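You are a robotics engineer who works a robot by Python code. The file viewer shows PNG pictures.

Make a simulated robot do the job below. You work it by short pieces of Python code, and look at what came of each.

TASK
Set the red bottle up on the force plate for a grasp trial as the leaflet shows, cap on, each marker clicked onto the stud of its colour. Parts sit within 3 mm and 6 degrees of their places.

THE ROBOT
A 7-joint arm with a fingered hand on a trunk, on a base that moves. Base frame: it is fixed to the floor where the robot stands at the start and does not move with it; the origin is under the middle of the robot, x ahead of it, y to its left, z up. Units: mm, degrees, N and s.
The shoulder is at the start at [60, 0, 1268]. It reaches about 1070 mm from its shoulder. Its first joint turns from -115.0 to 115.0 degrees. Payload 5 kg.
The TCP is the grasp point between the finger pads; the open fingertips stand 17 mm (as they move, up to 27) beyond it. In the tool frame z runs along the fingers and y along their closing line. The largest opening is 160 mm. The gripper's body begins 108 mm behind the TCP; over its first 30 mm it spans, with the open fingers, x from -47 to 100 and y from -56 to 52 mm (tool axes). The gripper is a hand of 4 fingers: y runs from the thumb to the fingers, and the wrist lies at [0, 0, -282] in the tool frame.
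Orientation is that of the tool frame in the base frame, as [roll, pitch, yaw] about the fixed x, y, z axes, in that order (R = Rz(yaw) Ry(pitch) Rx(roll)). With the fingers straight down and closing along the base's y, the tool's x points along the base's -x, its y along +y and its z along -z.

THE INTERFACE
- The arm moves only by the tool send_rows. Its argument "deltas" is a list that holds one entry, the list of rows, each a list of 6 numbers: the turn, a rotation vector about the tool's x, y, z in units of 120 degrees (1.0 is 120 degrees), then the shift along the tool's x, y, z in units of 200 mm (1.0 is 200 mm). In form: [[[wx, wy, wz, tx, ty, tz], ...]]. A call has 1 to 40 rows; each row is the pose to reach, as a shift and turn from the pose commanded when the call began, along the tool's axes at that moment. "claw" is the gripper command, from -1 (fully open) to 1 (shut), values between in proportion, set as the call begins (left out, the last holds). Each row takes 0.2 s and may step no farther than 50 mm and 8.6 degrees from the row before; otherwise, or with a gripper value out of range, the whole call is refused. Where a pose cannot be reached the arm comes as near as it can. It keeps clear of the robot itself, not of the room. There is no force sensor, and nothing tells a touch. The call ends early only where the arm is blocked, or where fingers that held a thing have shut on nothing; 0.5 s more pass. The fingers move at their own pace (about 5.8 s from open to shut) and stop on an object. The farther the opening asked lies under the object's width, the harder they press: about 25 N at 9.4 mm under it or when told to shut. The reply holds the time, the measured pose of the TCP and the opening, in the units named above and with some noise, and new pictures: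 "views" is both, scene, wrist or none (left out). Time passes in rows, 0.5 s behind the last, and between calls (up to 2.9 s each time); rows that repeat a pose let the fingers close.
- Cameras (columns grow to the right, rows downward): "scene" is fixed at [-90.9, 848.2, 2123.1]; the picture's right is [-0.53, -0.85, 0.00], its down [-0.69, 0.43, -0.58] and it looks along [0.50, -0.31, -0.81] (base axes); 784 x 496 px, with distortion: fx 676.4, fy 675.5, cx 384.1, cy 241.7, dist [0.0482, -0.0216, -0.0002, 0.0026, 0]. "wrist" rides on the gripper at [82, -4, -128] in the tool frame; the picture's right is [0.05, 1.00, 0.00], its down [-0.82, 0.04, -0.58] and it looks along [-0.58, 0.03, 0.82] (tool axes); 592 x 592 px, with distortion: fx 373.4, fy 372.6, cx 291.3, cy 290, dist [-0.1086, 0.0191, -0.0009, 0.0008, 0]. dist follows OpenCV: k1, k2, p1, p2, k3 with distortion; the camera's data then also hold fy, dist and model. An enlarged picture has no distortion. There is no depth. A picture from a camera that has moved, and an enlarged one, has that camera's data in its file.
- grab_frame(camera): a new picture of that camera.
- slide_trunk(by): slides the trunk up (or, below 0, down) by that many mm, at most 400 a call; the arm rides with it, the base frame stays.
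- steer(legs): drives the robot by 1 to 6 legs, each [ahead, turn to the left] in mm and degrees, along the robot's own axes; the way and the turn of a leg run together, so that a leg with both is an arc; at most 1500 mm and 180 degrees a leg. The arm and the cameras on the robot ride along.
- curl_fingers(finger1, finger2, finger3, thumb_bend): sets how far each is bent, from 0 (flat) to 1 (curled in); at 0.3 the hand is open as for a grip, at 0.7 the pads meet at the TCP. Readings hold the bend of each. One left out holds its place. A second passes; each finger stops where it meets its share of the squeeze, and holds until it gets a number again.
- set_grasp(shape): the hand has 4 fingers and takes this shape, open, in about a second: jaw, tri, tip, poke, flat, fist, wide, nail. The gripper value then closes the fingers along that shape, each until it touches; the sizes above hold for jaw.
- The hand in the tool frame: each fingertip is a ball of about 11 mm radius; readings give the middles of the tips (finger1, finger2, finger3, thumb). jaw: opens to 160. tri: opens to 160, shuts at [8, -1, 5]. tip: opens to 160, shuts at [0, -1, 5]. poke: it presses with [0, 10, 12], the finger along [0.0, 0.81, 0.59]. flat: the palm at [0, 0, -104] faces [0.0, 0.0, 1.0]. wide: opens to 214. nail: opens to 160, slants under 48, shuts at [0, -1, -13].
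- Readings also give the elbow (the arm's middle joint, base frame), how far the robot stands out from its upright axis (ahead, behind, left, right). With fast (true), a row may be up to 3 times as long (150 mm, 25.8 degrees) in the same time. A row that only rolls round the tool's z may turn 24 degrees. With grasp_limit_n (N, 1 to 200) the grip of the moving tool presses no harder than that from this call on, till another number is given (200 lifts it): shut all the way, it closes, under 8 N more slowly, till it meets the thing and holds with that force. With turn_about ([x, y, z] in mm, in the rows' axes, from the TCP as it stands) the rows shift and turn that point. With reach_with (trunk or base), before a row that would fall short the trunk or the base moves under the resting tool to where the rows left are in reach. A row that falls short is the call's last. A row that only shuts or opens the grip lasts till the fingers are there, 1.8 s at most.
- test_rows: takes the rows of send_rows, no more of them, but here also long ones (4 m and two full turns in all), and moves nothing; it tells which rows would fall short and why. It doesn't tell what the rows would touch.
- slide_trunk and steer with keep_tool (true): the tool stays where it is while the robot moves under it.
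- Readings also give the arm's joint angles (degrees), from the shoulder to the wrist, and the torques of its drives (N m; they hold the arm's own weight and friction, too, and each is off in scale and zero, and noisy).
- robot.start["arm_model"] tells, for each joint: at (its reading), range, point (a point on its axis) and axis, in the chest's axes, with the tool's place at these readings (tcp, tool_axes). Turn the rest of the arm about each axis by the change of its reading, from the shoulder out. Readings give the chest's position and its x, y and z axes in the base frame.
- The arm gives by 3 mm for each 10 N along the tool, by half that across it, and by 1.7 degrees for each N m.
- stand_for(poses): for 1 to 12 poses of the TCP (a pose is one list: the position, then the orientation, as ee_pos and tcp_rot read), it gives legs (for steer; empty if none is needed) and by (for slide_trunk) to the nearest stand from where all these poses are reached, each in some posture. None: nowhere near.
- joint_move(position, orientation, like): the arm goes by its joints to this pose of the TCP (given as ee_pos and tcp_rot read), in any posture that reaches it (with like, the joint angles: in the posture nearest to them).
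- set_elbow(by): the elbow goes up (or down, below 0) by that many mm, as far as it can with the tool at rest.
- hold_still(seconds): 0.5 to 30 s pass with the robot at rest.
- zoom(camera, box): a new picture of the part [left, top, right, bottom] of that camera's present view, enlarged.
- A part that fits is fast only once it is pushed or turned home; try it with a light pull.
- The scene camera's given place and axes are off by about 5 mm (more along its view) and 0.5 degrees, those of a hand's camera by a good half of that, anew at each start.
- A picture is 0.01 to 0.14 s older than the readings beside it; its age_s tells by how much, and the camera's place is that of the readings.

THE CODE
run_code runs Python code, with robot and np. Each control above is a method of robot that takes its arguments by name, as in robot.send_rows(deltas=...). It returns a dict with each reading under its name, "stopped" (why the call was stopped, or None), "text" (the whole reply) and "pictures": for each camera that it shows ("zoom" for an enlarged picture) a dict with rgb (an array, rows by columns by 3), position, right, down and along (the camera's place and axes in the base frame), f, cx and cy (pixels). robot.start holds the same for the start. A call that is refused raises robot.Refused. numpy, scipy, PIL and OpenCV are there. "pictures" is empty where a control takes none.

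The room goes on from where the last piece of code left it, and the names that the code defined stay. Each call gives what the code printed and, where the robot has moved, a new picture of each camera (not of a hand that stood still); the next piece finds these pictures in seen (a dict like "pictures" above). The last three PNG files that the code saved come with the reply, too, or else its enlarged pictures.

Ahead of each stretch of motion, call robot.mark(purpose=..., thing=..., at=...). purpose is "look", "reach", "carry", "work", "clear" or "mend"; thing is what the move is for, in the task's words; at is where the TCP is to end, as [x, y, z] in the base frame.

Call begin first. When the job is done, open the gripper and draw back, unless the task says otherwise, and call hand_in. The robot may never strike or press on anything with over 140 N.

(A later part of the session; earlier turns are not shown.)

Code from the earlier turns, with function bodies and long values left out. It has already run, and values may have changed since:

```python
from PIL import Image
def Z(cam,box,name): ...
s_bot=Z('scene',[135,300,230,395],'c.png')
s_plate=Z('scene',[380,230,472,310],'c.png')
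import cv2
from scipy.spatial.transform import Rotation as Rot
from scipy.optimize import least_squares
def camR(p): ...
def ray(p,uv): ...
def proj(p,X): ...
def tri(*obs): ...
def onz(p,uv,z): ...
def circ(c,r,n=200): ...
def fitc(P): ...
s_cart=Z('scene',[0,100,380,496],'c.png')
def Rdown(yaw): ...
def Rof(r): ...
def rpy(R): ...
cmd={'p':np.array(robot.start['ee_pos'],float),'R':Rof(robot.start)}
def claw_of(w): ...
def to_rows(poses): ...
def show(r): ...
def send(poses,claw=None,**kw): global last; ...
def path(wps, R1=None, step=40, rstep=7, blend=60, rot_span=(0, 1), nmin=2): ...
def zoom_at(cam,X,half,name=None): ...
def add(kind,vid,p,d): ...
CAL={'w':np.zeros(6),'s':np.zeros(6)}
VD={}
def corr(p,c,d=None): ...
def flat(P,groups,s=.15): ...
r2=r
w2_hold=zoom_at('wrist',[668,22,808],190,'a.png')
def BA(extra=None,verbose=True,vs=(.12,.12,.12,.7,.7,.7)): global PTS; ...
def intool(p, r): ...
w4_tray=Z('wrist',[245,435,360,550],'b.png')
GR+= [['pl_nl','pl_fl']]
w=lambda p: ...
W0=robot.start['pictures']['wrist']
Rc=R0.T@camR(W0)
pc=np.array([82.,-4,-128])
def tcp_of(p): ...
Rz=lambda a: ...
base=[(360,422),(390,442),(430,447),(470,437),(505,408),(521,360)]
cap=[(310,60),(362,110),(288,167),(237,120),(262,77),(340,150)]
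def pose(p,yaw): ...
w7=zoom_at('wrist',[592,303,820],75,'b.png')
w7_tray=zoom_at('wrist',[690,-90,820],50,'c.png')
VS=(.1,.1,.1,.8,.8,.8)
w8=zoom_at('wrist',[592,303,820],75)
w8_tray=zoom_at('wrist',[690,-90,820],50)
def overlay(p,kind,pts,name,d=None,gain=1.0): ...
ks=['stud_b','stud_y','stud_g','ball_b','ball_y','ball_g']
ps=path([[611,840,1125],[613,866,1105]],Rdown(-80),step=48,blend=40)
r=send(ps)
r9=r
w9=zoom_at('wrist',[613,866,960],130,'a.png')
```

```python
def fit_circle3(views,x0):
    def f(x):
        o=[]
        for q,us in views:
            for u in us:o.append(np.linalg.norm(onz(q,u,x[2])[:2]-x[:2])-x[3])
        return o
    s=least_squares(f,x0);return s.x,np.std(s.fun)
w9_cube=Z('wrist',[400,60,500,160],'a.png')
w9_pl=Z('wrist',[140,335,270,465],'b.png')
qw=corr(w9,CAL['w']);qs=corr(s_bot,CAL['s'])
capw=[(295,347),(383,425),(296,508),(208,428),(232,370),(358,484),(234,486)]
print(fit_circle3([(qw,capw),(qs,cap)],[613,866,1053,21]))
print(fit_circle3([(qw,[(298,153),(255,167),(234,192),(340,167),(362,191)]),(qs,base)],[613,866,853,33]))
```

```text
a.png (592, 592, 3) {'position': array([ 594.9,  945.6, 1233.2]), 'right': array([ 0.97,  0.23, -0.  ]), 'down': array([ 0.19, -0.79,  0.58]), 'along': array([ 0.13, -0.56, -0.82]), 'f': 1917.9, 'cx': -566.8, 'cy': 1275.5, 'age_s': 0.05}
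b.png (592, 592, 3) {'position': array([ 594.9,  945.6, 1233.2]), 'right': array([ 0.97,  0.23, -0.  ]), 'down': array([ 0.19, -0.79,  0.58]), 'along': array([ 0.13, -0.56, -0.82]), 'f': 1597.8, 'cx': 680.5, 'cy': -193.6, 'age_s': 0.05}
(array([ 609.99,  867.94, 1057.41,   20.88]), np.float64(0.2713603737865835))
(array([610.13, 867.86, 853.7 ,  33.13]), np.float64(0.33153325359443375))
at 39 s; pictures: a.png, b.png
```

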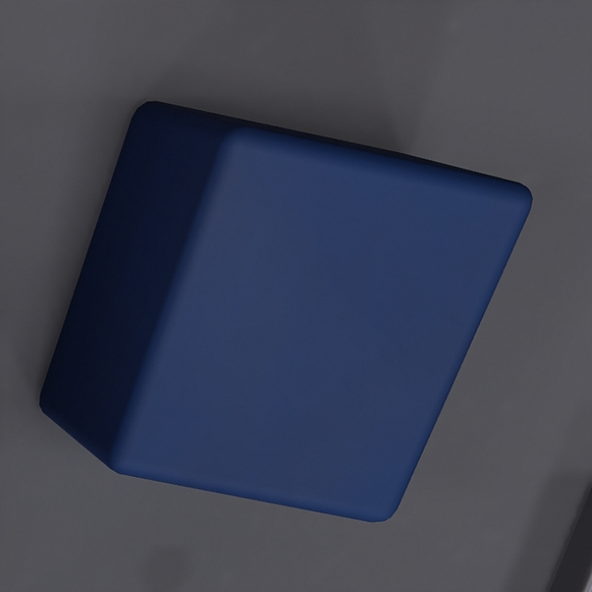

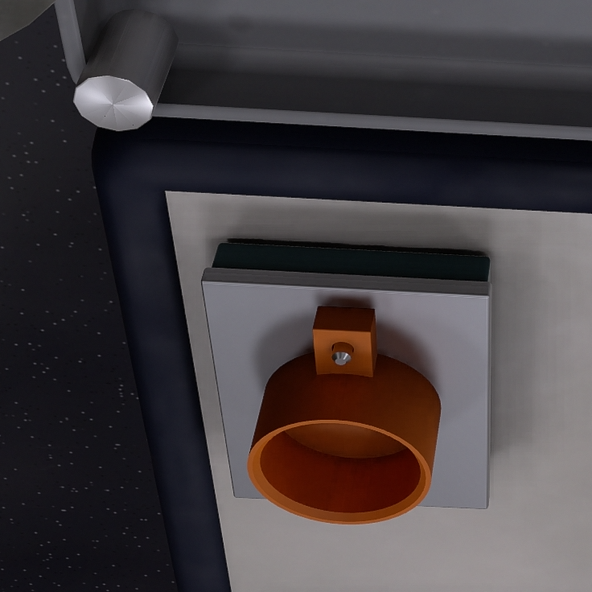

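```python
add('w',9,w9_pl,{'pl_nl':(202,281),'pl_fl':(490,296),'pl_nr':(233.5,496.5),'pl_fr':(487.5,508),'dowL':(341,360),'post':(114,103.5)})
add('s',0,s_cart,{'post':(466.5,294.5)})
tgt=np.array([608.5,867.5,981])
robot.mark(purpose='reach',thing='red bottle',at=tgt.tolist())
r=send(path([tgt+[0,0,80],tgt],step=25,blend=20),claw=claw_of(84))
w10=zoom_at('wrist',[610,868,930],150,'a.png')
print(tcp_of(w10))
r=send([(cmd['p'],cmd['R'])],claw=claw_of(25));r10=r
w10b=zoom_at('wrist',[610,868,930],150,'b.png')
s10=Z('scene',[140,305,224,389],'c.png')
```

```text
t 40.4 pos [609.6, 867.4, 980.7] rot [-179.9, -0.1, 100.2] gap 84.3 stopped None
   err [ 1.1 -0.1 -0.3] [0.08 0.12 0.2 ] tips [[30.0, 52.7, 7.1], [0.0, 51.9, 6.1], [-30.0, 52.1, 5.8], [-0.2, -54.8, 3.3]]
   q [-37.7, 61.2, -40.0, 71.6, 20.3, 71.8, 3.1] tau [-0.75, -32.13, -7.57, -11.5, 0.05, -0.18, 0.05]
(array([606.91, 867.78, 980.57]), array([ -0.2 ,   0.08, -79.85]))
t 41.8 pos [609.2, 867.7, 980.8] rot [-179.9, -0.1, 100.2] gap 52.1 stopped None
   err [ 0.7  0.2 -0.2] [0.08 0.12 0.2 ] tips [[30.3, 29.8, 5.6], [-0.2, 44.2, 5.9], [-29.6, 31.4, 5.2], [-0.8, -38.4, 3.9]]
   q [-37.7, 61.2, -40.0, 71.7, 20.4, 71.8, 3.1] tau [0.07, -31.44, -7.69, -11.4, -0.09, -0.22, 0.05]
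c.png (501, 784, 3) {'position': array([ -90.9,  848.2, 2123.1]), 'right': array([-0.53, -0.85,  0.  ]), 'down': array([-0.69,  0.43, -0.58]), 'along': array([ 0.5 , -0.31, -0.81]), 'f': 4042.6, 'cx': 1595.9, 'cy': -377.2, 'age_s': 0.046}
at 42 s; pictures: scene, wrist, a.png, b.png, c.png
```

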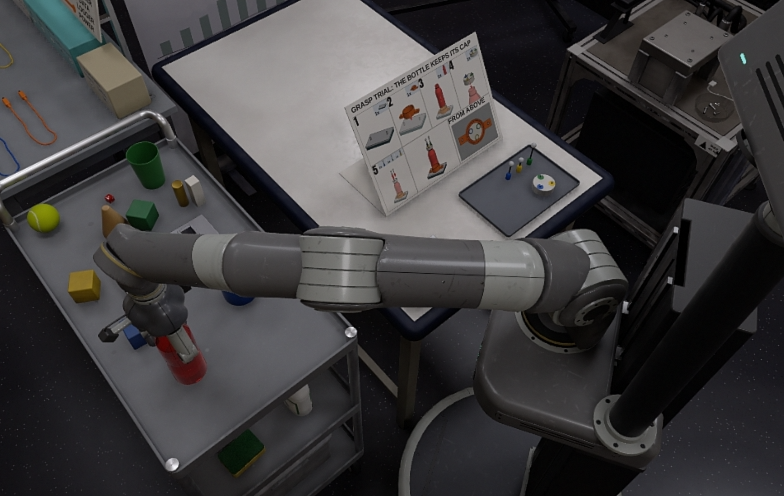

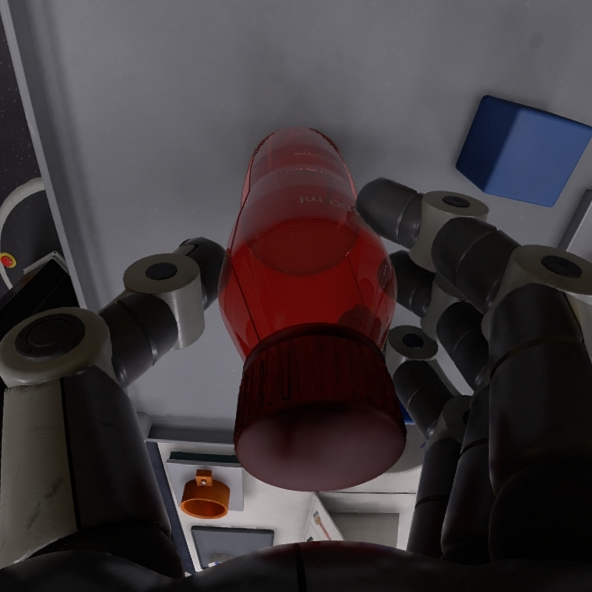

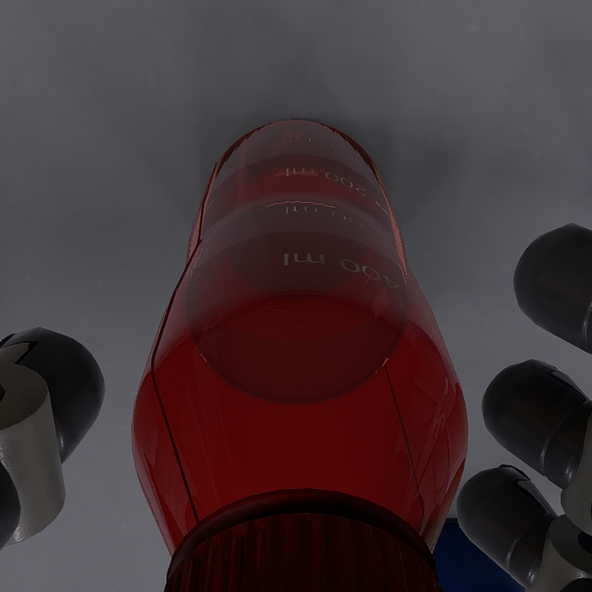

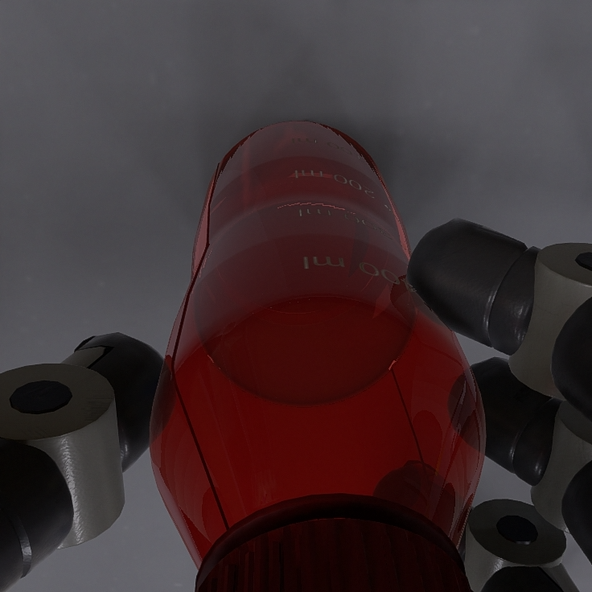

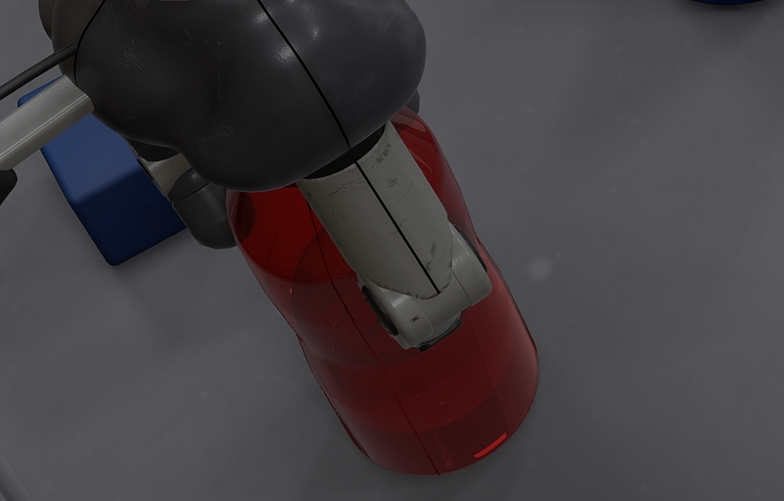

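```python
BA(lambda P:flat(P,GR),verbose=['dow','post'],vs=VS)
HC=(PTS['dowL']+PTS['dowR'])/2;print(HC)
Rb=Rdown(-135)
tgt=np.r_[HC[:2],992]-Rb@np.array([0,3.,0])
robot.mark(purpose='carry',thing='red bottle',at=[tgt[0],tgt[1],942])
ps=path([cmd['p']+[0,0,95],tgt+[0,15,80],tgt],Rb,step=38,blend=70,rot_span=(0.1,0.9))
print(len(ps),robot.test_rows(deltas=[to_rows(ps)])['text'])
r=send(ps);r11=r
w11=zoom_at('wrist',[HC[0],HC[1],850],80,'a.png')
w11c=Z('wrist',[215,305,425,515],'b.png')
s11=Z('scene',[385,195,470,300],'c.png')
print(tcp_of(w11))
```

```text
wrist [-0.14 -0.08 -0.15 -1.36 -2.77 -0.73] +- [0.06 0.08 0.12 0.97 1.83 2.38]
scene [-0.25  0.26 -0.37 -0.17 -2.89 -8.36] +- [0.09 0.1  0.11 2.98 2.86 3.69]
rms 0.6933964806111943 [('tabn1', 'w', 1, 3.0)]
view 0 [-0.01  0.06 -0.07 -0.34  0.14  0.04]
view 1 [ 0.03 -0.01 -0.01 -0.75 -0.68  0.13]
view 2 [ 0.03 -0.12 -0.03  1.25  0.28  0.29]
view 4 [ 0.07 -0.   -0.06  0.49 -0.2   0.32]
view 5 [-0.01 -0.01 -0.04 -0.91  0.9  -0.37]
view 7 [-0.03  0.02  0.03  0.14  0.01 -0.35]
view 8 [-0.    0.03  0.12  0.46 -0.31 -0.12]
view 9 [-0.    0.05  0.08 -0.24 -0.08 -0.05]
dowL [584.54 358.9  826.48] [0.89 0.89 2.94]
dowR [601.92 248.25 826.48] [0.83 0.89 2.95]
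post [502.74 553.73 881.99] [1.09 1.75 3.14]
[593.23 303.58 826.48]
20 every row is in reach
fingertips at the last pose, as now bent (base frame): [[634.0, 306.0, 986.0], [622.0, 275.0, 986.0], [592.0, 263.0, 986.0], [564.0, 334.0, 988.0]]
t 46.3 pos [591.1, 306.7, 991.0] rot [-179.9, 0.3, 45.1] gap 52.0 stopped None
   err [-0.01  1.   -1.  ] [-0.14  0.28  0.1 ] tips [[30.3, 29.8, 5.6], [-0.2, 44.2, 5.9], [-29.6, 31.4, 5.2], [-0.8, -38.4, 3.9]]
   q [-9.1, 33.0, -54.5, 135.2, 39.4, 40.9, -10.9] tau [-1.3, -15.99, -5.84, -7.91, 0.15, -0.26, -0.02]
b.png (592, 592, 3) {'position': array([ 645.5,  367.1, 1118.4]), 'right': array([ 0.75, -0.67, -0.  ]), 'down': array([-0.54, -0.61,  0.58]), 'along': array([-0.39, -0.43, -0.81]), 'f': 988.4, 'cx': 215.0, 'cy': -40.0, 'age_s': 0.043}
c.png (501, 784, 3) {'position': array([ -90.9,  848.2, 2123.1]), 'right': array([-0.53, -0.85,  0.  ]), 'down': array([-0.69,  0.43, -0.58]), 'along': array([ 0.5 , -0.31, -0.81]), 'f': 3225.2, 'cx': 185.3, 'cy': 223.0, 'age_s': 0.049}
(array([589.98, 306.11, 990.64]), array([  -0.16,   -0.18, -134.85]))
at 46 s; pictures: scene, wrist, a.png, b.png, c.png
```

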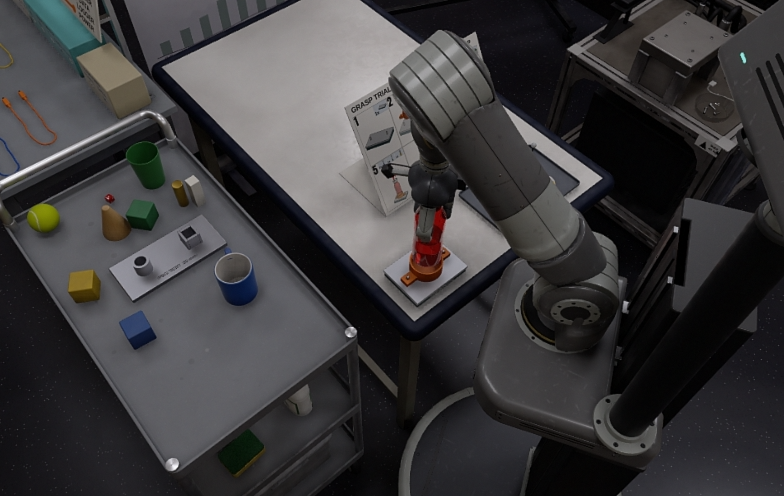

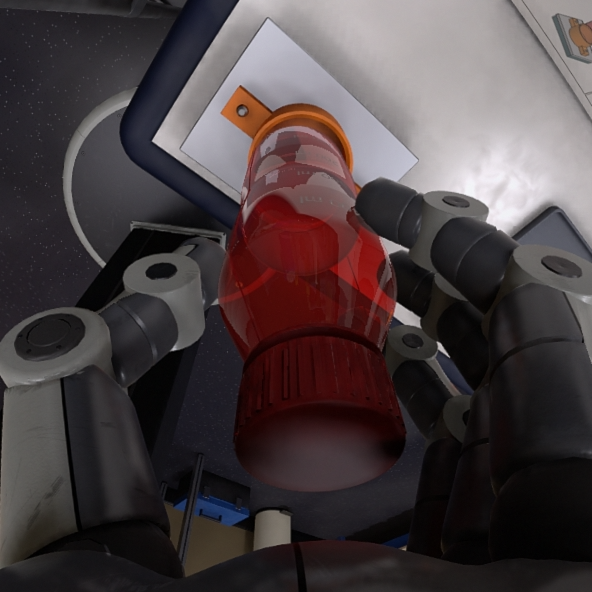

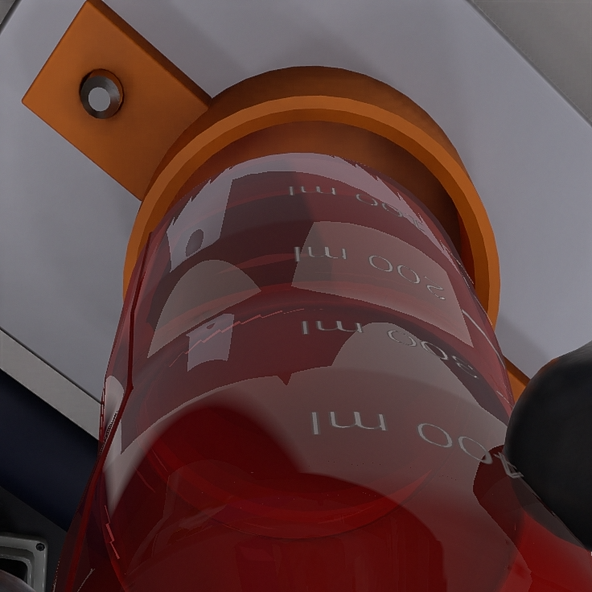

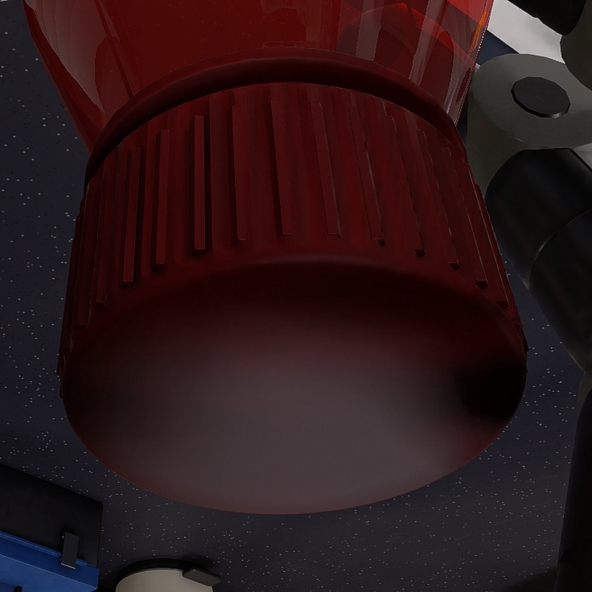

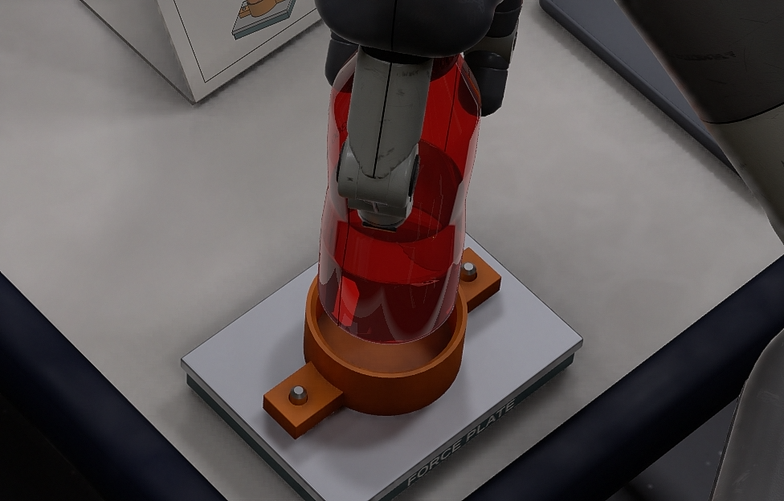

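```python
s11b=Z('scene',[398,228,456,286],'a.png')
w11p=Z('wrist',[165,5,435,275],'b.png')
```

```text
a.png (501, 784, 3) {'position': array([ -90.9,  848.2, 2123.1]), 'right': array([-0.53, -0.85,  0.  ]), 'down': array([-0.69,  0.43, -0.58]), 'along': array([ 0.5 , -0.31, -0.81]), 'f': 5843.7, 'cx': 21.8, 'cy': 118.3, 'age_s': 0.049}
b.png (592, 592, 3) {'position': array([ 645.5,  367.1, 1118.4]), 'right': array([ 0.75, -0.67, -0.  ]), 'down': array([-0.54, -0.61,  0.58]), 'along': array([-0.39, -0.43, -0.81]), 'f': 751.7, 'cx': 277.2, 'cy': 622.2, 'age_s': 0.043}
at 46 s; pictures: a.png, b.png
```

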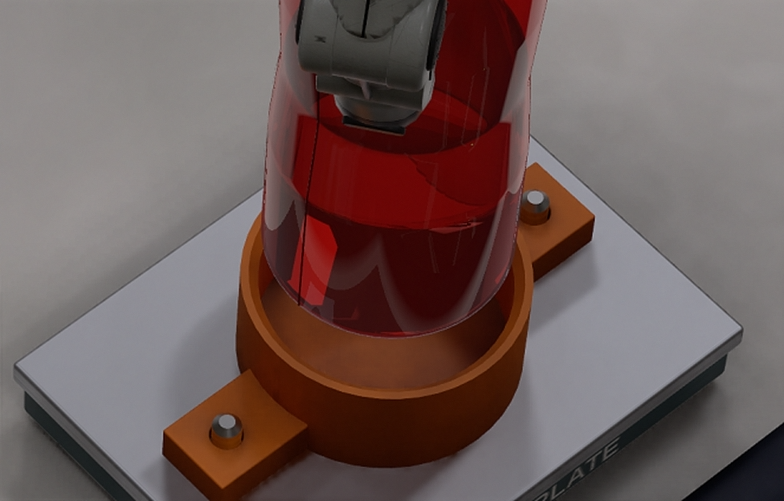

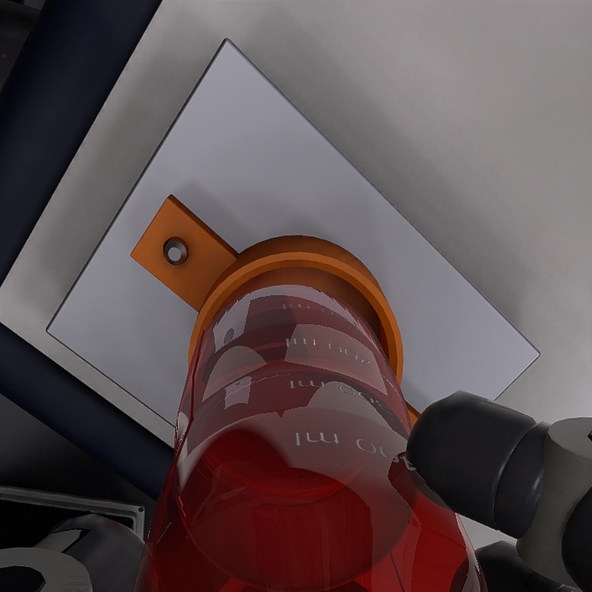

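```python
add('w',11,w11p,{'pl_fl':(226,37.5),'pl_nl':(46,331),'pl_fr':(540,354)})
add('w',11,w11,{'dowL':(99,99.5)})
BA(lambda P:flat(P,GR),verbose=['dow','pl'],vs=VS)
qw=corr(w11,CAL['w'],VD[11]);qs=corr(s11b,CAL['s'])
bb,e=fit_circle3([(qw,[(300,152),(250,159),(205,184),(350,161),(400,190),(425,214)]),(qs,[(390,338),(340,329),(300,306),(275,277),(440,330),(480,308),(505,277)])],[593,303,864,33]);print('base',bb,e)
hh,e=fit_circle3([(qw,[(315,95),(240,110),(170,165),(125,270),(400,117),(465,180),(499,280)]),(qs,[(385,398),(300,372),(250,322),(239,275),(470,375),(520,325),(533,275)])],[593,303,842,39]);print('rim',hh,e)
qc=corr(w11c,CAL['w'],VD[11])
for z in (1064,1066,1068,1070):print(z,fitc([onz(qc,u,z) for u in [(280,514),(160,497),(85,450),(400,496),(490,445),(526,375),(62,390),(300,257)]]))
```

```text
wrist [-0.15 -0.05 -0.2  -1.73 -2.24 -0.35] +- [0.06 0.08 0.11 0.76 1.72 2.3 ]
scene [-0.24  0.23 -0.42  1.02 -2.99 -7.47] +- [0.09 0.1  0.1  2.8  2.82 3.46]
rms 0.7019238049316515 [('tabn1', 'w', 1, 3.0)]
view 0 [-0.02  0.06 -0.08 -0.31  0.07  0.  ]
view 1 [ 0.03 -0.01 -0.01 -0.95 -0.77  0.18]
view 2 [ 0.02 -0.12 -0.03  1.06  0.17  0.38]
view 4 [ 0.07 -0.03 -0.06  0.79 -0.13  0.29]
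view 5 [-0.01 -0.03 -0.04 -0.61  0.94 -0.38]
view 7 [-0.02  0.    0.03  0.29  0.   -0.39]
view 8 [ 0.01  0.02  0.12  0.61 -0.31 -0.16]
view 9 [ 0.01  0.05  0.07 -0.29 -0.08 -0.07]
view 11 [ 0.02  0.06  0.03 -0.51  0.19  0.04]
dowL [584.66 358.24 826.67] [0.67 0.66 2.86]
pl_nl [522.3  372.23 808.08] [0.73 0.73 2.85]
pl_fl [639.46 391.   808.04] [0.72 0.64 2.86]
pl_nr [546.84 215.25 808.12] [0.65 0.72 2.86]
pl_fr [664.41 234.28 808.08] [0.62 0.62 2.86]
dowR [602.14 247.68 826.67] [0.63 0.67 2.86]
base [590.96 305.95 866.84  32.83] 0.23267293229511443
rim [593.19 303.58 842.88  38.66] 0.3870573430462519
1064 (array([589.4 , 296.78]), np.float64(22.460042123845316), np.float64(0.24662926928779966))
1066 (array([591.48, 299.52]), np.float64(21.61926119019866), np.float64(0.2373968205615477))
1068 (array([593.56, 302.26]), np.float64(20.778480256552616), np.float64(0.228164371835314))
1070 (array([595.65, 305.  ]), np.float64(19.93769932289923), np.float64(0.21893192310905293))
at 46 s; pictures: none, as the robot has not moved
```

```python
def align(a,b=np.array([0,0,1.])):
    a=a/np.linalg.norm(a);v=np.cross(a,b);return Rot.from_rotvec(v/np.linalg.norm(v)*np.arcsin(np.linalg.norm(v))).as_matrix()
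B=np.array([591.2,305.7,864.]);Cc=np.array([593.3,301.9,1067.7])
dR=align(Cc-B)
Bt=np.array([593.25,303.4,848.])
p1=Bt+dR@(cmd['p']-B);R1=dR@cmd['R']
p2=p1+[0,0,-38]
print(p1,p2)
robot.mark(purpose='carry',thing='red bottle',at=p2.tolist())
r=send(path([p1+[0,0,4],p2],R1,step=7,blend=3,rot_span=(0,0.25)));r12=r
s12=Z('scene',[398,228,456,286],'a.png')
w12=zoom_at('wrist',[HC[0],HC[1],830],90,'b.png')
print(tcp_of(w12))
```

```text
[591.84 305.79 975.97] [591.84 305.79 937.97]
t 48.5 pos [592.1, 306.8, 940.7] rot [178.8, 0.4, 45.1] gap 52.0 stopped None
   err [0.26 1.01 2.73] [-0.06  0.02  0.1 ] tips [[30.3, 29.8, 5.6], [-0.2, 44.2, 5.9], [-29.6, 31.4, 5.2], [-0.8, -38.4, 3.9]]
   q [-2.6, 38.9, -45.4, 135.2, 53.2, 33.7, -17.9] tau [-0.84, -14.79, -3.05, -4.78, 0.07, 0.0, 0.08]
a.png (501, 784, 3) {'position': array([ -90.9,  848.2, 2123.1]), 'right': array([-0.53, -0.85,  0.  ]), 'down': array([-0.69,  0.43, -0.58]), 'along': array([ 0.5 , -0.31, -0.81]), 'f': 5843.7, 'cx': 21.8, 'cy': 118.3, 'age_s': 0.026}
(array([592.92, 306.88, 941.38]), array([   1.15,   -0.4 , -134.92]))
at 49 s; pictures: scene, wrist, a.png, b.png
```

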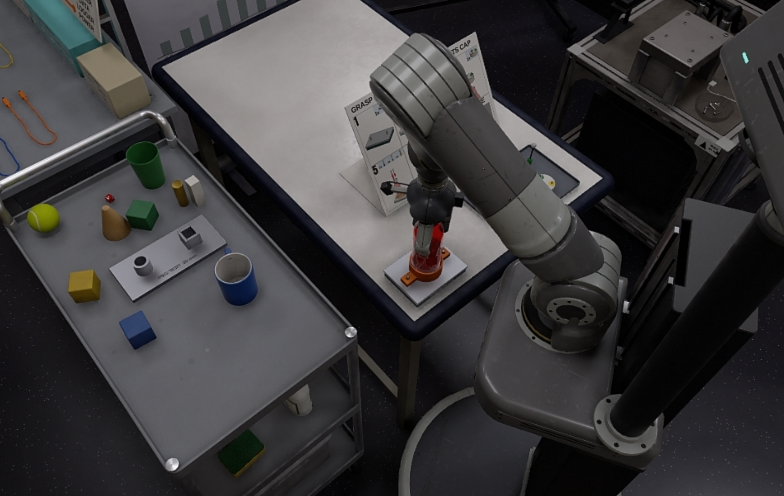

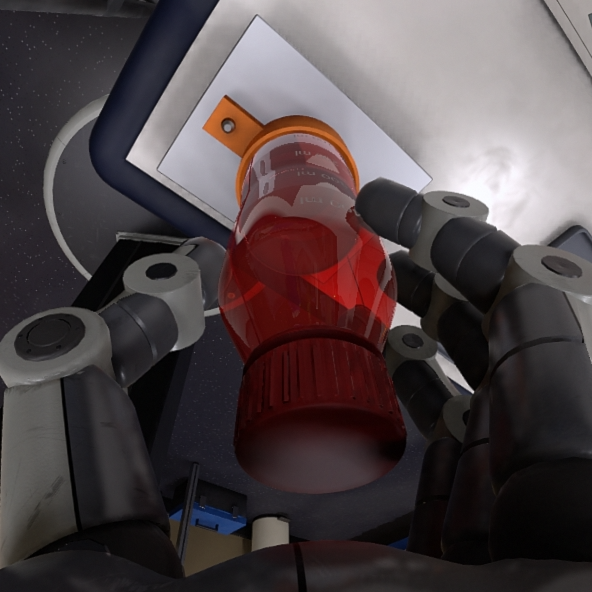

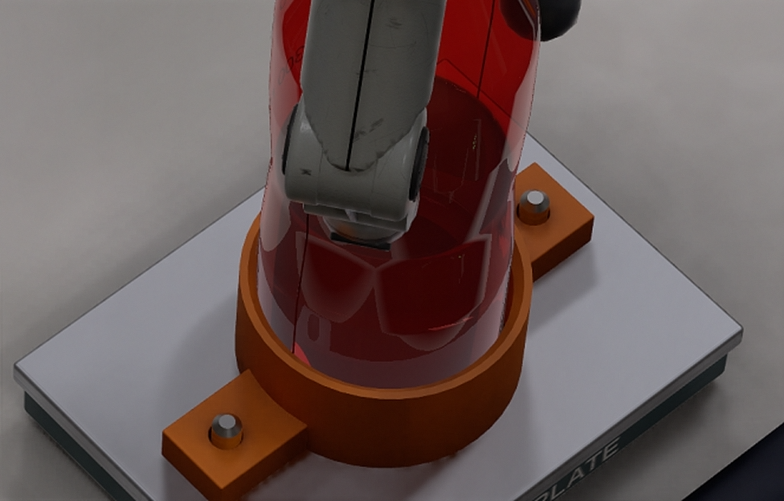

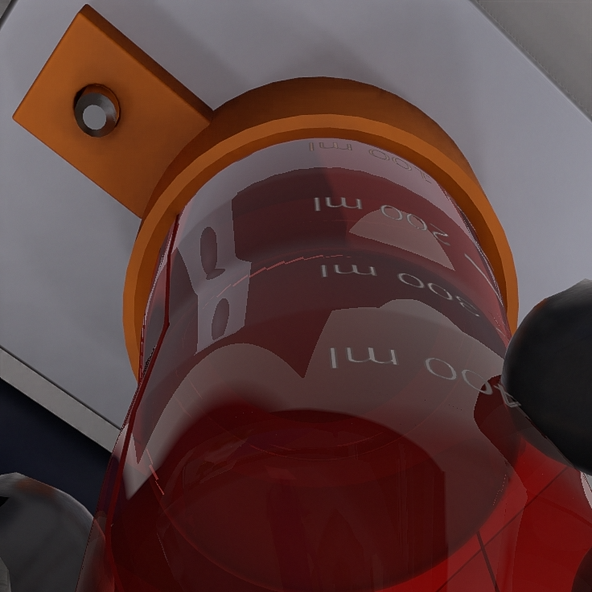

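```python
def toolcam(p,c=None):
    q=dict(p);q['position']=pc.copy();q['right'],q['down'],q['along']=Rc.T
    return corr(q,CAL['w'] if c is None else c)
def sph_outline(q,C,r,n=40):
    o=np.array(q['position']);d=np.array(C)-o;L=np.linalg.norm(d);d/=L
    a=np.cross(d,[0,1,0.]);a/=np.linalg.norm(a);b=np.cross(d,a)
    t=np.linspace(0,2*np.pi,n);rr=r*np.sqrt(1-(r/L)**2)
    return o+d*(L-r*r/L)+rr*(np.outer(np.cos(t),a)+np.outer(np.sin(t),b))
def tipov(p,tips,name,gain=2):
    q=toolcam(p);im=np.clip(p['rgb']*float(gain),0,255).astype(np.uint8).copy()
    for C in tips:
        for u in proj(q,sph_outline(q,C,11)):cv2.circle(im,(int(round(u[0])),int(round(u[1]))),1,(0,255,0),-1)
    Image.fromarray(im).save(name)
print(toolcam(w10)['position'])
tipov(w10,[[30.0,52.3,6.3],[0,52.1,6.1],[-30,52.1,6],[-0.2,-54.5,3.8]],'a.png')
tipov(W0,robot.start['fingertips'],'b.png',1.5)
tipov(w2_hold,r2['fingertips'],'c.png')
```

```text
[  83.94   -5.83 -126.98]
at 49 s; pictures: a.png, b.png, c.png
```

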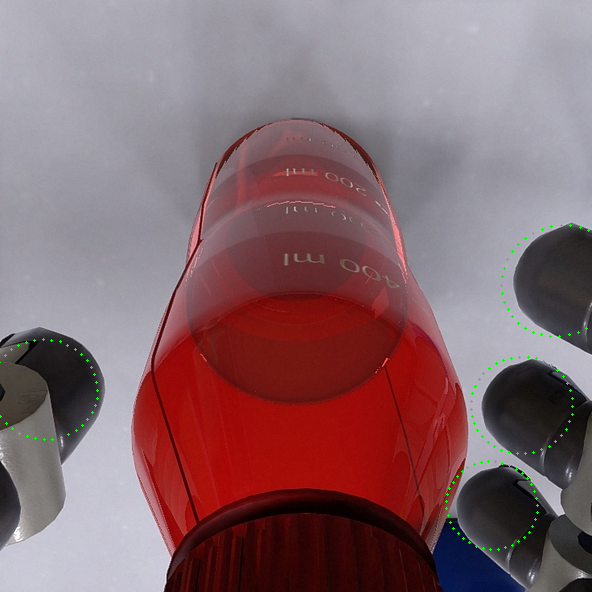

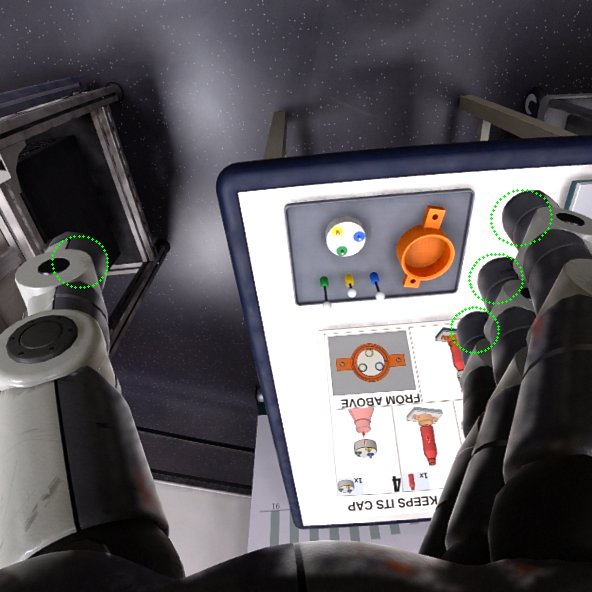

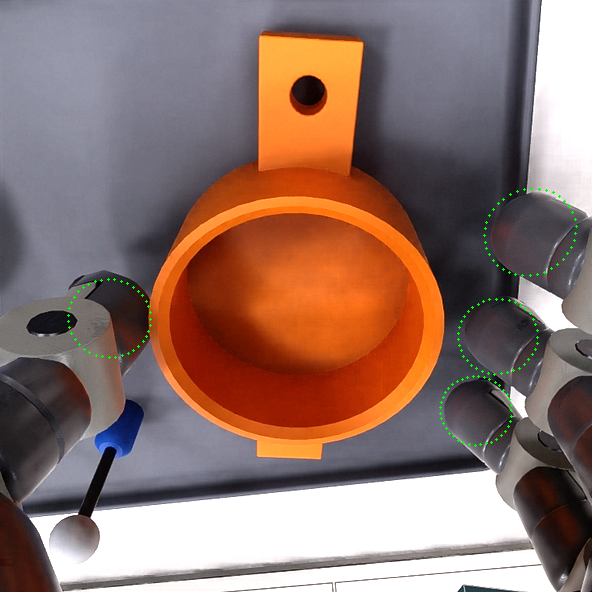

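```python
CR=np.mean([PTS[k] for k in('stud_y','stud_b','stud_g')],0);print(CR,[np.degrees(np.arctan2(*(PTS[k]-CR)[1::-1])) for k in('stud_y','stud_b','stud_g')])
q=corr(w7_tray,CAL['w'],VD[7]);Rk=Rdown(-171)
print('tray rim in tool axes',[Rk.T@(onz(q,u,793)-CR) for u in [(70,373),(510,386)]],[Rk.T@(onz(q,u,786)-CR) for u in [(70,357),(510,370)]])
print('crown bottom',[(z,fitc([onz(corr(w4_tray,CAL['w'],VD[4]),u,z) for u in [(53,232),(90,198),(155,187),(225,201),(259,238)]])) for z in (784,786,788)])
robot.mark(purpose='clear',thing='red bottle',at=[592,306,1075])
p0=cmd['p'].copy();Rs=cmd['R']
hov=np.r_[CR[:2],872]-Rk@np.array([0,2.5,0])
save=dict(cmd);cmd['p']=p0+[0,0,3]
ps=path([[592,306,1095],[650,-70,1075],hov+[0,0,40],hov],Rk,step=45,blend=55,rot_span=(0.2,0.85))
cmd.update(save)
ps=[(p0,Rs)]+ps
for p,R in ps[:9]:print(p)
print(len(ps),robot.test_rows(deltas=[to_rows(ps+[(hov-[0,0,67],Rk)])])['text'])
```

```text
[ 656.   -102.03  815.94] [np.float64(-131.17522632900705), np.float64(108.74481318667392), np.float64(-11.044521302725045)]
tray rim in tool axes [array([-44.41,  85.9 ,  22.94]), array([118.32,  84.54,  22.94])] [array([-45.07,  86.44,  29.94]), array([118.91,  85.02,  29.94])]
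crown bottom [(784, (array([ 656.55, -106.31]), np.float64(28.3099957680071), np.float64(0.0399456820608441))), (786, (array([ 655.9 , -102.29]), np.float64(28.0698456075807), np.float64(0.03960682782600359))), (788, (array([655.26, -98.28]), np.float64(27.829695447149508), np.float64(0.039267973591085165)))]
[591.84 305.79 937.97]
[591.86 305.81 958.12]
[591.89 305.86 992.42]
[ 591.94  305.92 1035.29]
[ 593.48  296.23 1076.2 ]
[ 599.32  258.54 1092.21]
[ 605.85  216.22 1090.22]
[ 612.38  173.91 1087.97]
[ 618.9   131.59 1085.72]
19 every row is in reach
fingertips at the last pose, as now bent (base frame): [[690.0, -124.0, 798.0], [663.0, -142.0, 798.0], [631.0, -134.0, 798.0], [650.0, -60.0, 800.0]]
at 49 s; pictures: scene, wrist
```

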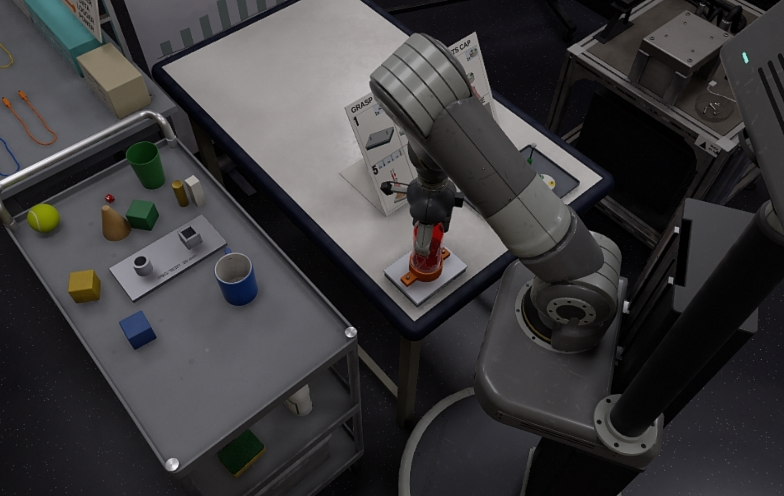

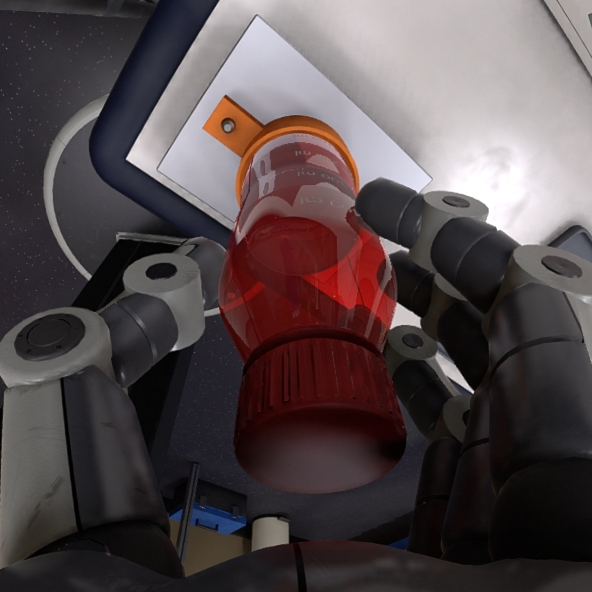

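```python
r=send([ps[0]],claw=claw_of(80))
if r['finger_gap']>74:
    robot.mark(purpose='reach',thing='marker crown',at=(hov-[0,0,66]).tolist())
    r=send(ps[1:]);r13=r
    w13=zoom_at('wrist',CR-[0,0,10],80,'a.png')
    w13m=Z('wrist',[120,0,400,200],'b.png')
    s13=Z('scene',[395,185,475,295],'c.png')
    print(tcp_of(w13))
```

```text
t 49.8 pos [592.0, 306.9, 938.2] rot [178.8, 0.5, 45.2] gap 80.0 stopped None
   err [0.16 1.11 0.23] [-0.13  0.1   0.2 ] tips [[29.6, 50.6, 6.4], [-0.4, 52.9, 6.1], [-29.9, 49.8, 5.5], [0.2, -52.0, 4.2]]
   q [-2.2, 39.4, -44.8, 135.1, 54.0, 33.4, -18.5] tau [-0.49, -17.93, -5.45, -5.38, 0.05, -0.21, 0.04]
t 53.9 pos [653.9, -98.8, 869.8] rot [-179.5, 0.1, 9.2] gap 79.8 stopped None
   err [-1.71  0.76 -2.2 ] [0.48 0.18 0.2 ] tips [[29.6, 50.6, 6.4], [-0.4, 51.5, 5.9], [-29.9, 49.8, 5.5], [0.5, -53.1, 3.6]]
   q [51.1, 68.2, -47.0, 90.0, 45.2, 59.7, -17.4] tau [-1.16, -28.04, -9.76, -7.01, 0.13, -0.2, -0.02]
b.png (592, 592, 3) {'position': array([735.6, -82.9, 997.5]), 'right': array([ 0.21, -0.98, -0.01]), 'down': array([-0.8 , -0.18,  0.58]), 'along': array([-0.57, -0.12, -0.82]), 'f': 724.7, 'cx': 364.9, 'cy': 681.3, 'age_s': 0.053}
c.png (501, 784, 3) {'position': array([ -90.9,  848.2, 2123.1]), 'right': array([-0.53, -0.85,  0.  ]), 'down': array([-0.69,  0.43, -0.58]), 'along': array([ 0.5 , -0.31, -0.81]), 'f': 3080.9, 'cx': 160.3, 'cy': 258.2, 'age_s': 0.026}
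(array([654.95, -98.66, 869.55]), array([  -0.56,   -0.06, -170.86]))
at 54 s; pictures: scene, wrist, a.png, b.png, c.png
```

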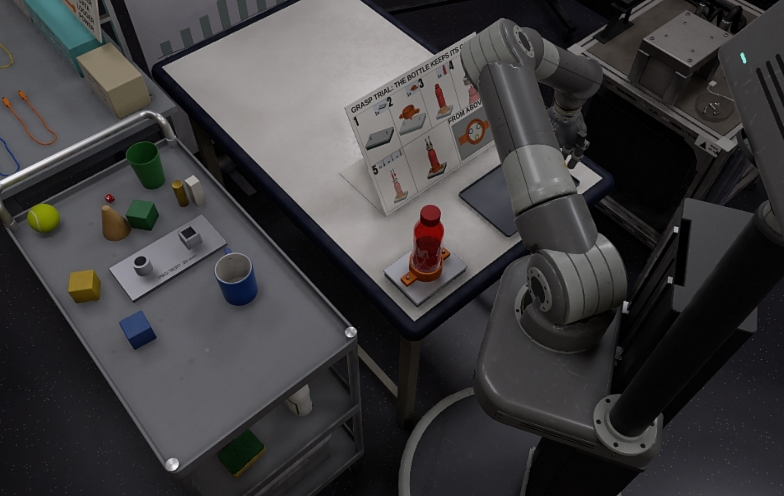

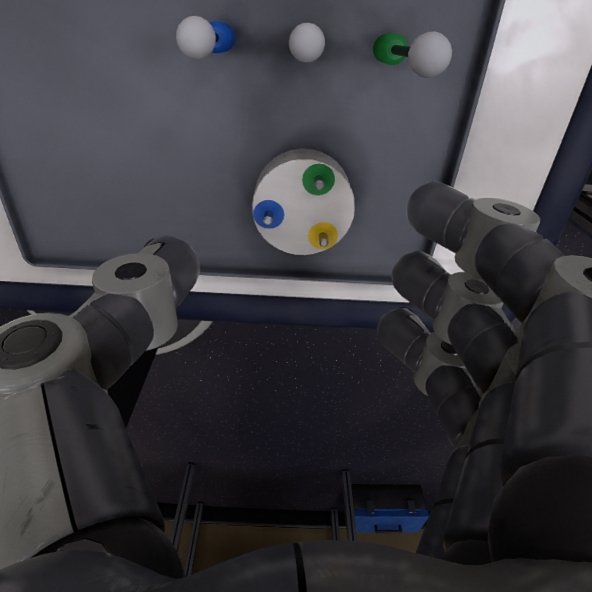

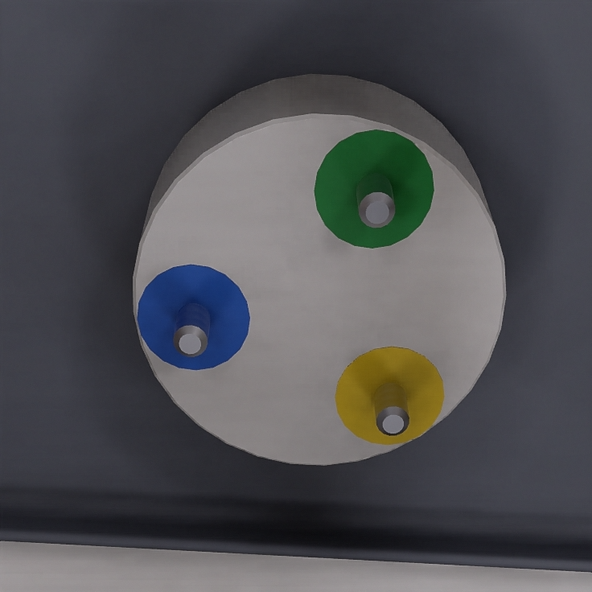

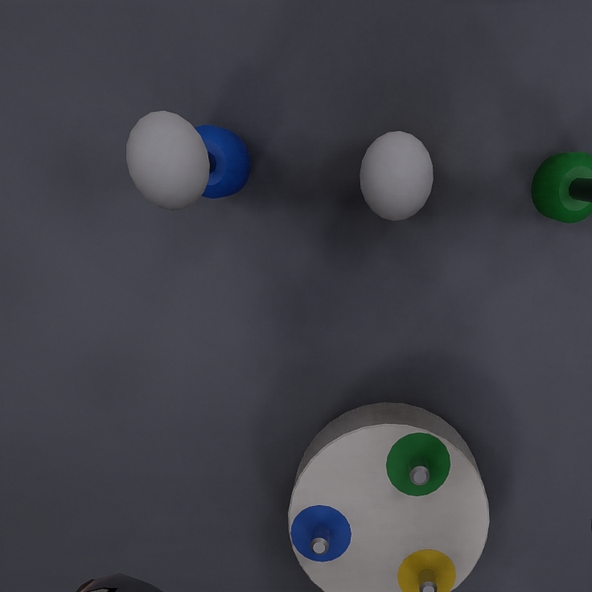

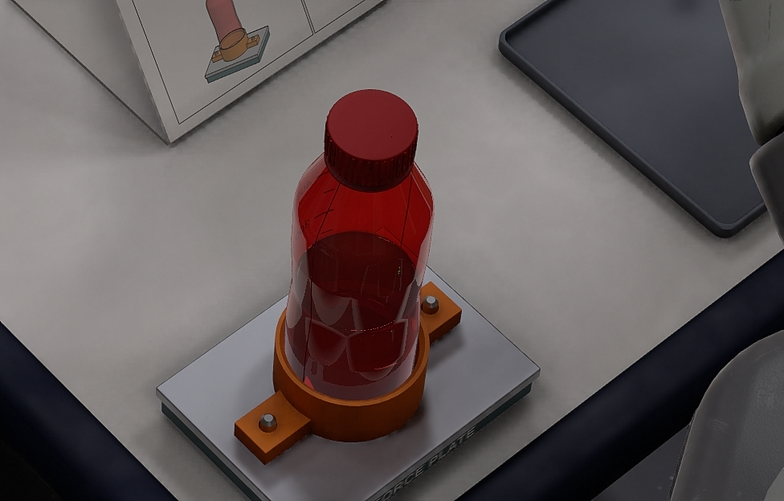

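```python
add('w',13,w13,{'stud_b':(190,343),'stud_y':(393,424),'stud_g':(377.5,211),'disc_b':(193.5,318),'disc_y':(389.5,396.5),'disc_g':(374.5,189.5)})
add('w',13,w13m,{'ball_b':(168.5,160.5),'ball_y':(396.5,176)})
BA(lambda P:flat(P,GR),verbose=['dow','stud','ball','disc'],vs=VS)
CR=np.mean([PTS[k] for k in('stud_y','stud_b','stud_g')],0);HC=(PTS['dowL']+PTS['dowR'])/2;print(CR,HC)
LOG=[((613,866,1105),Rdown(-80),r9,w9),((608.5,867.5,981),Rdown(-80),r10,w10),((591.11,305.7,991),Rb,r11,w11),(tuple(hov),Rk,r13,w13)]
def fitT(LOG):
    c0=np.array([600,300,950.])
    def f(x):
        dR=Rot.from_rotvec(x[:3],degrees=True).as_matrix();o=[]
        for p,R,rr,pic in LOG:
            pp=dR@(np.array(p)-c0)+c0+x[3:]
            o+=list((pp-rr['ee_pos'])/.8)+list((pp-tcp_of(pic)[0])/.8)
            o+=list(Rot.from_matrix(dR@R@Rof(rr).T).as_rotvec(degrees=True)/.2)+list(Rot.from_matrix(dR@R@(camR(pic)@Rc.T).T).as_rotvec(degrees=True)/.2)
        return o
    s=least_squares(f,np.zeros(6));print(s.x,np.std(s.fun));return s.x,c0
Tx,c0=fitT(LOG)
s13c=Z('scene',[408,190,452,234],'a.png')
w13g=Z('wrist',[360,0,465,105],'b.png')
```

```text
wrist [-0.16 -0.01 -0.29 -2.1  -1.67  0.05] +- [0.06 0.07 0.09 0.53 1.63 2.24]
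scene [-0.22  0.19 -0.5   2.5  -2.82 -6.75] +- [0.09 0.1  0.08 2.63 2.76 3.21]
rms 0.7033060824447152 [('tabn1', 'w', 1, 3.0)]
view 0 [-0.04  0.06 -0.09 -0.13 -0.04 -0.02]
view 1 [ 0.02 -0.01 -0.01 -1.04 -0.92  0.17]
view 2 [ 0.02 -0.11 -0.04  0.99 -0.01  0.4 ]
view 4 [ 0.07 -0.03 -0.05  1.    0.03  0.37]
view 5 [-0.   -0.04 -0.02 -0.44  1.06 -0.28]
view 7 [-0.01 -0.01  0.04  0.3   0.1  -0.39]
view 8 [ 0.01  0.01  0.13  0.63 -0.2  -0.16]
view 9 [ 0.01  0.07  0.05 -0.53 -0.07 -0.07]
view 11 [ 0.    0.02  0.04 -0.01 -0.01  0.06]
view 13 [ 0.01  0.02 -0.01 -0.68  0.18 -0.16]
stud_y [ 644.27 -116.77  816.11] [0.53 0.5  2.78]
stud_b [650.64 -84.48 816.14] [0.51 0.48 2.78]
stud_g [ 675.43 -106.05  816.1 ] [0.53 0.49 2.78]
ball_g [ 741.24 -124.3   856.46] [0.58 0.54 2.79]
ball_y [734.96 -84.88 828.42] [0.53 0.49 2.79]
ball_b [728.66 -45.43 842.26] [0.49 0.47 2.77]
disc_y [ 644.27 -116.71  807.42] [0.53 0.5  2.78]
disc_b [650.5  -84.42 807.41] [0.51 0.48 2.78]
disc_g [ 675.43 -106.02  807.41] [0.53 0.49 2.78]
dowL [584.62 357.64 826.88] [0.54 0.54 2.79]
dowR [602.29 247.14 826.88] [0.5  0.57 2.8 ]
[ 656.78 -102.43  816.12] [593.45 302.39 826.88]
[ 0.13  0.2   0.04 -0.75  0.58 -0.85] 0.8073201930008179
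a.png (501, 784, 3) {'position': array([ -90.9,  848.2, 2123.1]), 'right': array([-0.53, -0.85,  0.  ]), 'down': array([-0.69,  0.43, -0.58]), 'along': array([ 0.5 , -0.31, -0.81]), 'f': 7708.0, 'cx': -130.4, 'cy': 589.0, 'age_s': 0.026}
b.png (592, 592, 3) {'position': array([735.6, -82.9, 997.5]), 'right': array([ 0.21, -0.98, -0.01]), 'down': array([-0.8 , -0.18,  0.58]), 'along': array([-0.57, -0.12, -0.82]), 'f': 1744.6, 'cx': -312.3, 'cy': 1483.9, 'age_s': 0.053}
at 54 s; pictures: a.png, b.png
```

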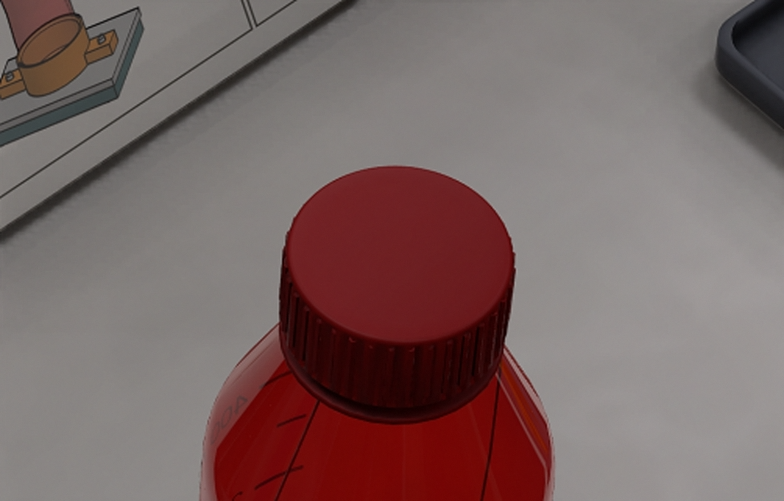

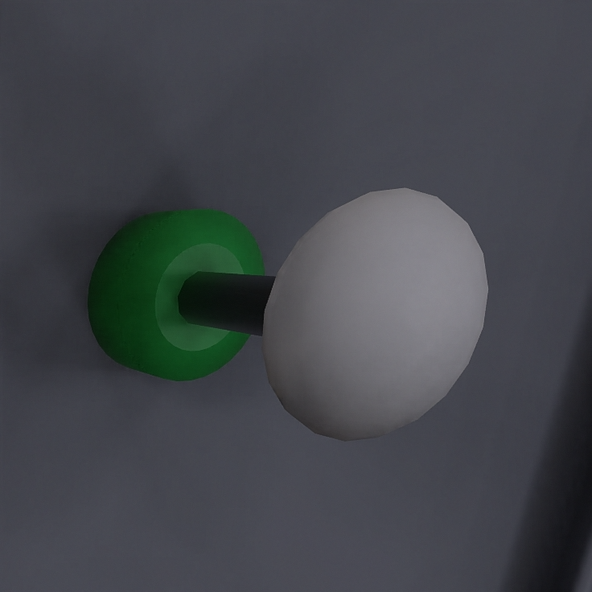

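```python
add('w',13,w13g,{'ball_g':(375,315.5)})
dR=Rot.from_rotvec(Tx[:3],degrees=True).as_matrix()
cmd['p']=dR@(cmd['p']-c0)+c0+Tx[3:];cmd['R']=dR@cmd['R'];LOG=[]
cap_s=[(400,166),(513,255),(398,344),(286,252),(320,191),(480,193),(478,318),(318,316)]
for z in (1016,1018):print(z,fitc([onz(corr(s13c,CAL['s']),u,z) for u in cap_s]))
tgt=np.r_[CR[:2],805.8]-Rk@np.array([0,2.5,0])
robot.mark(purpose='reach',thing='marker crown',at=tgt.tolist())
r=send(path([tgt+[0,0,30],tgt],Rk,step=18,blend=10,rot_span=(0,.5)),claw=claw_of(70));r14=r
w14=zoom_at('wrist',CR-[0,0,10],110,'a.png');LOG.append((tuple(cmd['p']),cmd['R'],r,w14))
w14m=Z('wrist',[100,0,500,200],'b.png')
print(tcp_of(w14))
r=send([(cmd['p'],cmd['R'])],claw=claw_of(10));r15=r
w15=zoom_at('wrist',CR-[0,0,10],110,'c.png')
```

```text
1016 (array([596.31, 302.01]), np.float64(20.742152754893706), np.float64(0.32308660978825704))
1018 (array([595.07, 302.98]), np.float64(20.704921097373877), np.float64(0.322506677215803))
t 55.4 pos [657.5, -100.1, 805.6] rot [-179.9, -0.2, 9.2] gap 69.9 stopped None
   err [ 1.11 -0.14 -0.2 ] [ 0.13 -0.18  0.2 ] tips [[30.0, 45.8, 6.6], [-0.1, 45.9, 7.3], [-29.6, 45.2, 6.3], [-0.2, -48.4, 4.2]]
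   q [53.6, 74.4, -43.3, 86.2, 50.2, 55.0, -17.0] tau [-0.99, -29.3, -9.71, -5.86, 0.11, -0.26, 0.01]
b.png (592, 592, 3) {'position': array([736.9, -82.2, 935.6]), 'right': array([ 0.21, -0.98, -0.  ]), 'down': array([-0.8 , -0.17,  0.57]), 'along': array([-0.56, -0.12, -0.82]), 'f': 500.8, 'cx': 283.1, 'cy': 470.8, 'age_s': 0.031}
(array([657.02, -98.49, 807.23]), array([  -0.28,    0.24, -170.84]))
t 56.9 pos [657.5, -100.0, 805.8] rot [-180.0, -0.2, 9.2] gap 40.5 stopped None
   err [ 1.11 -0.04  0.  ] [ 0.03 -0.2   0.2 ] tips [[29.7, 19.6, 4.9], [-0.3, 36.8, 5.8], [-30.2, 20.7, 5.5], [0.7, -33.2, 2.5]]
   q [53.6, 74.4, -43.3, 86.3, 50.3, 54.9, -17.0] tau [-1.03, -29.02, -9.57, -5.93, 0.04, -0.17, 0.05]
at 57 s; pictures: scene, wrist, a.png, b.png, c.png
```

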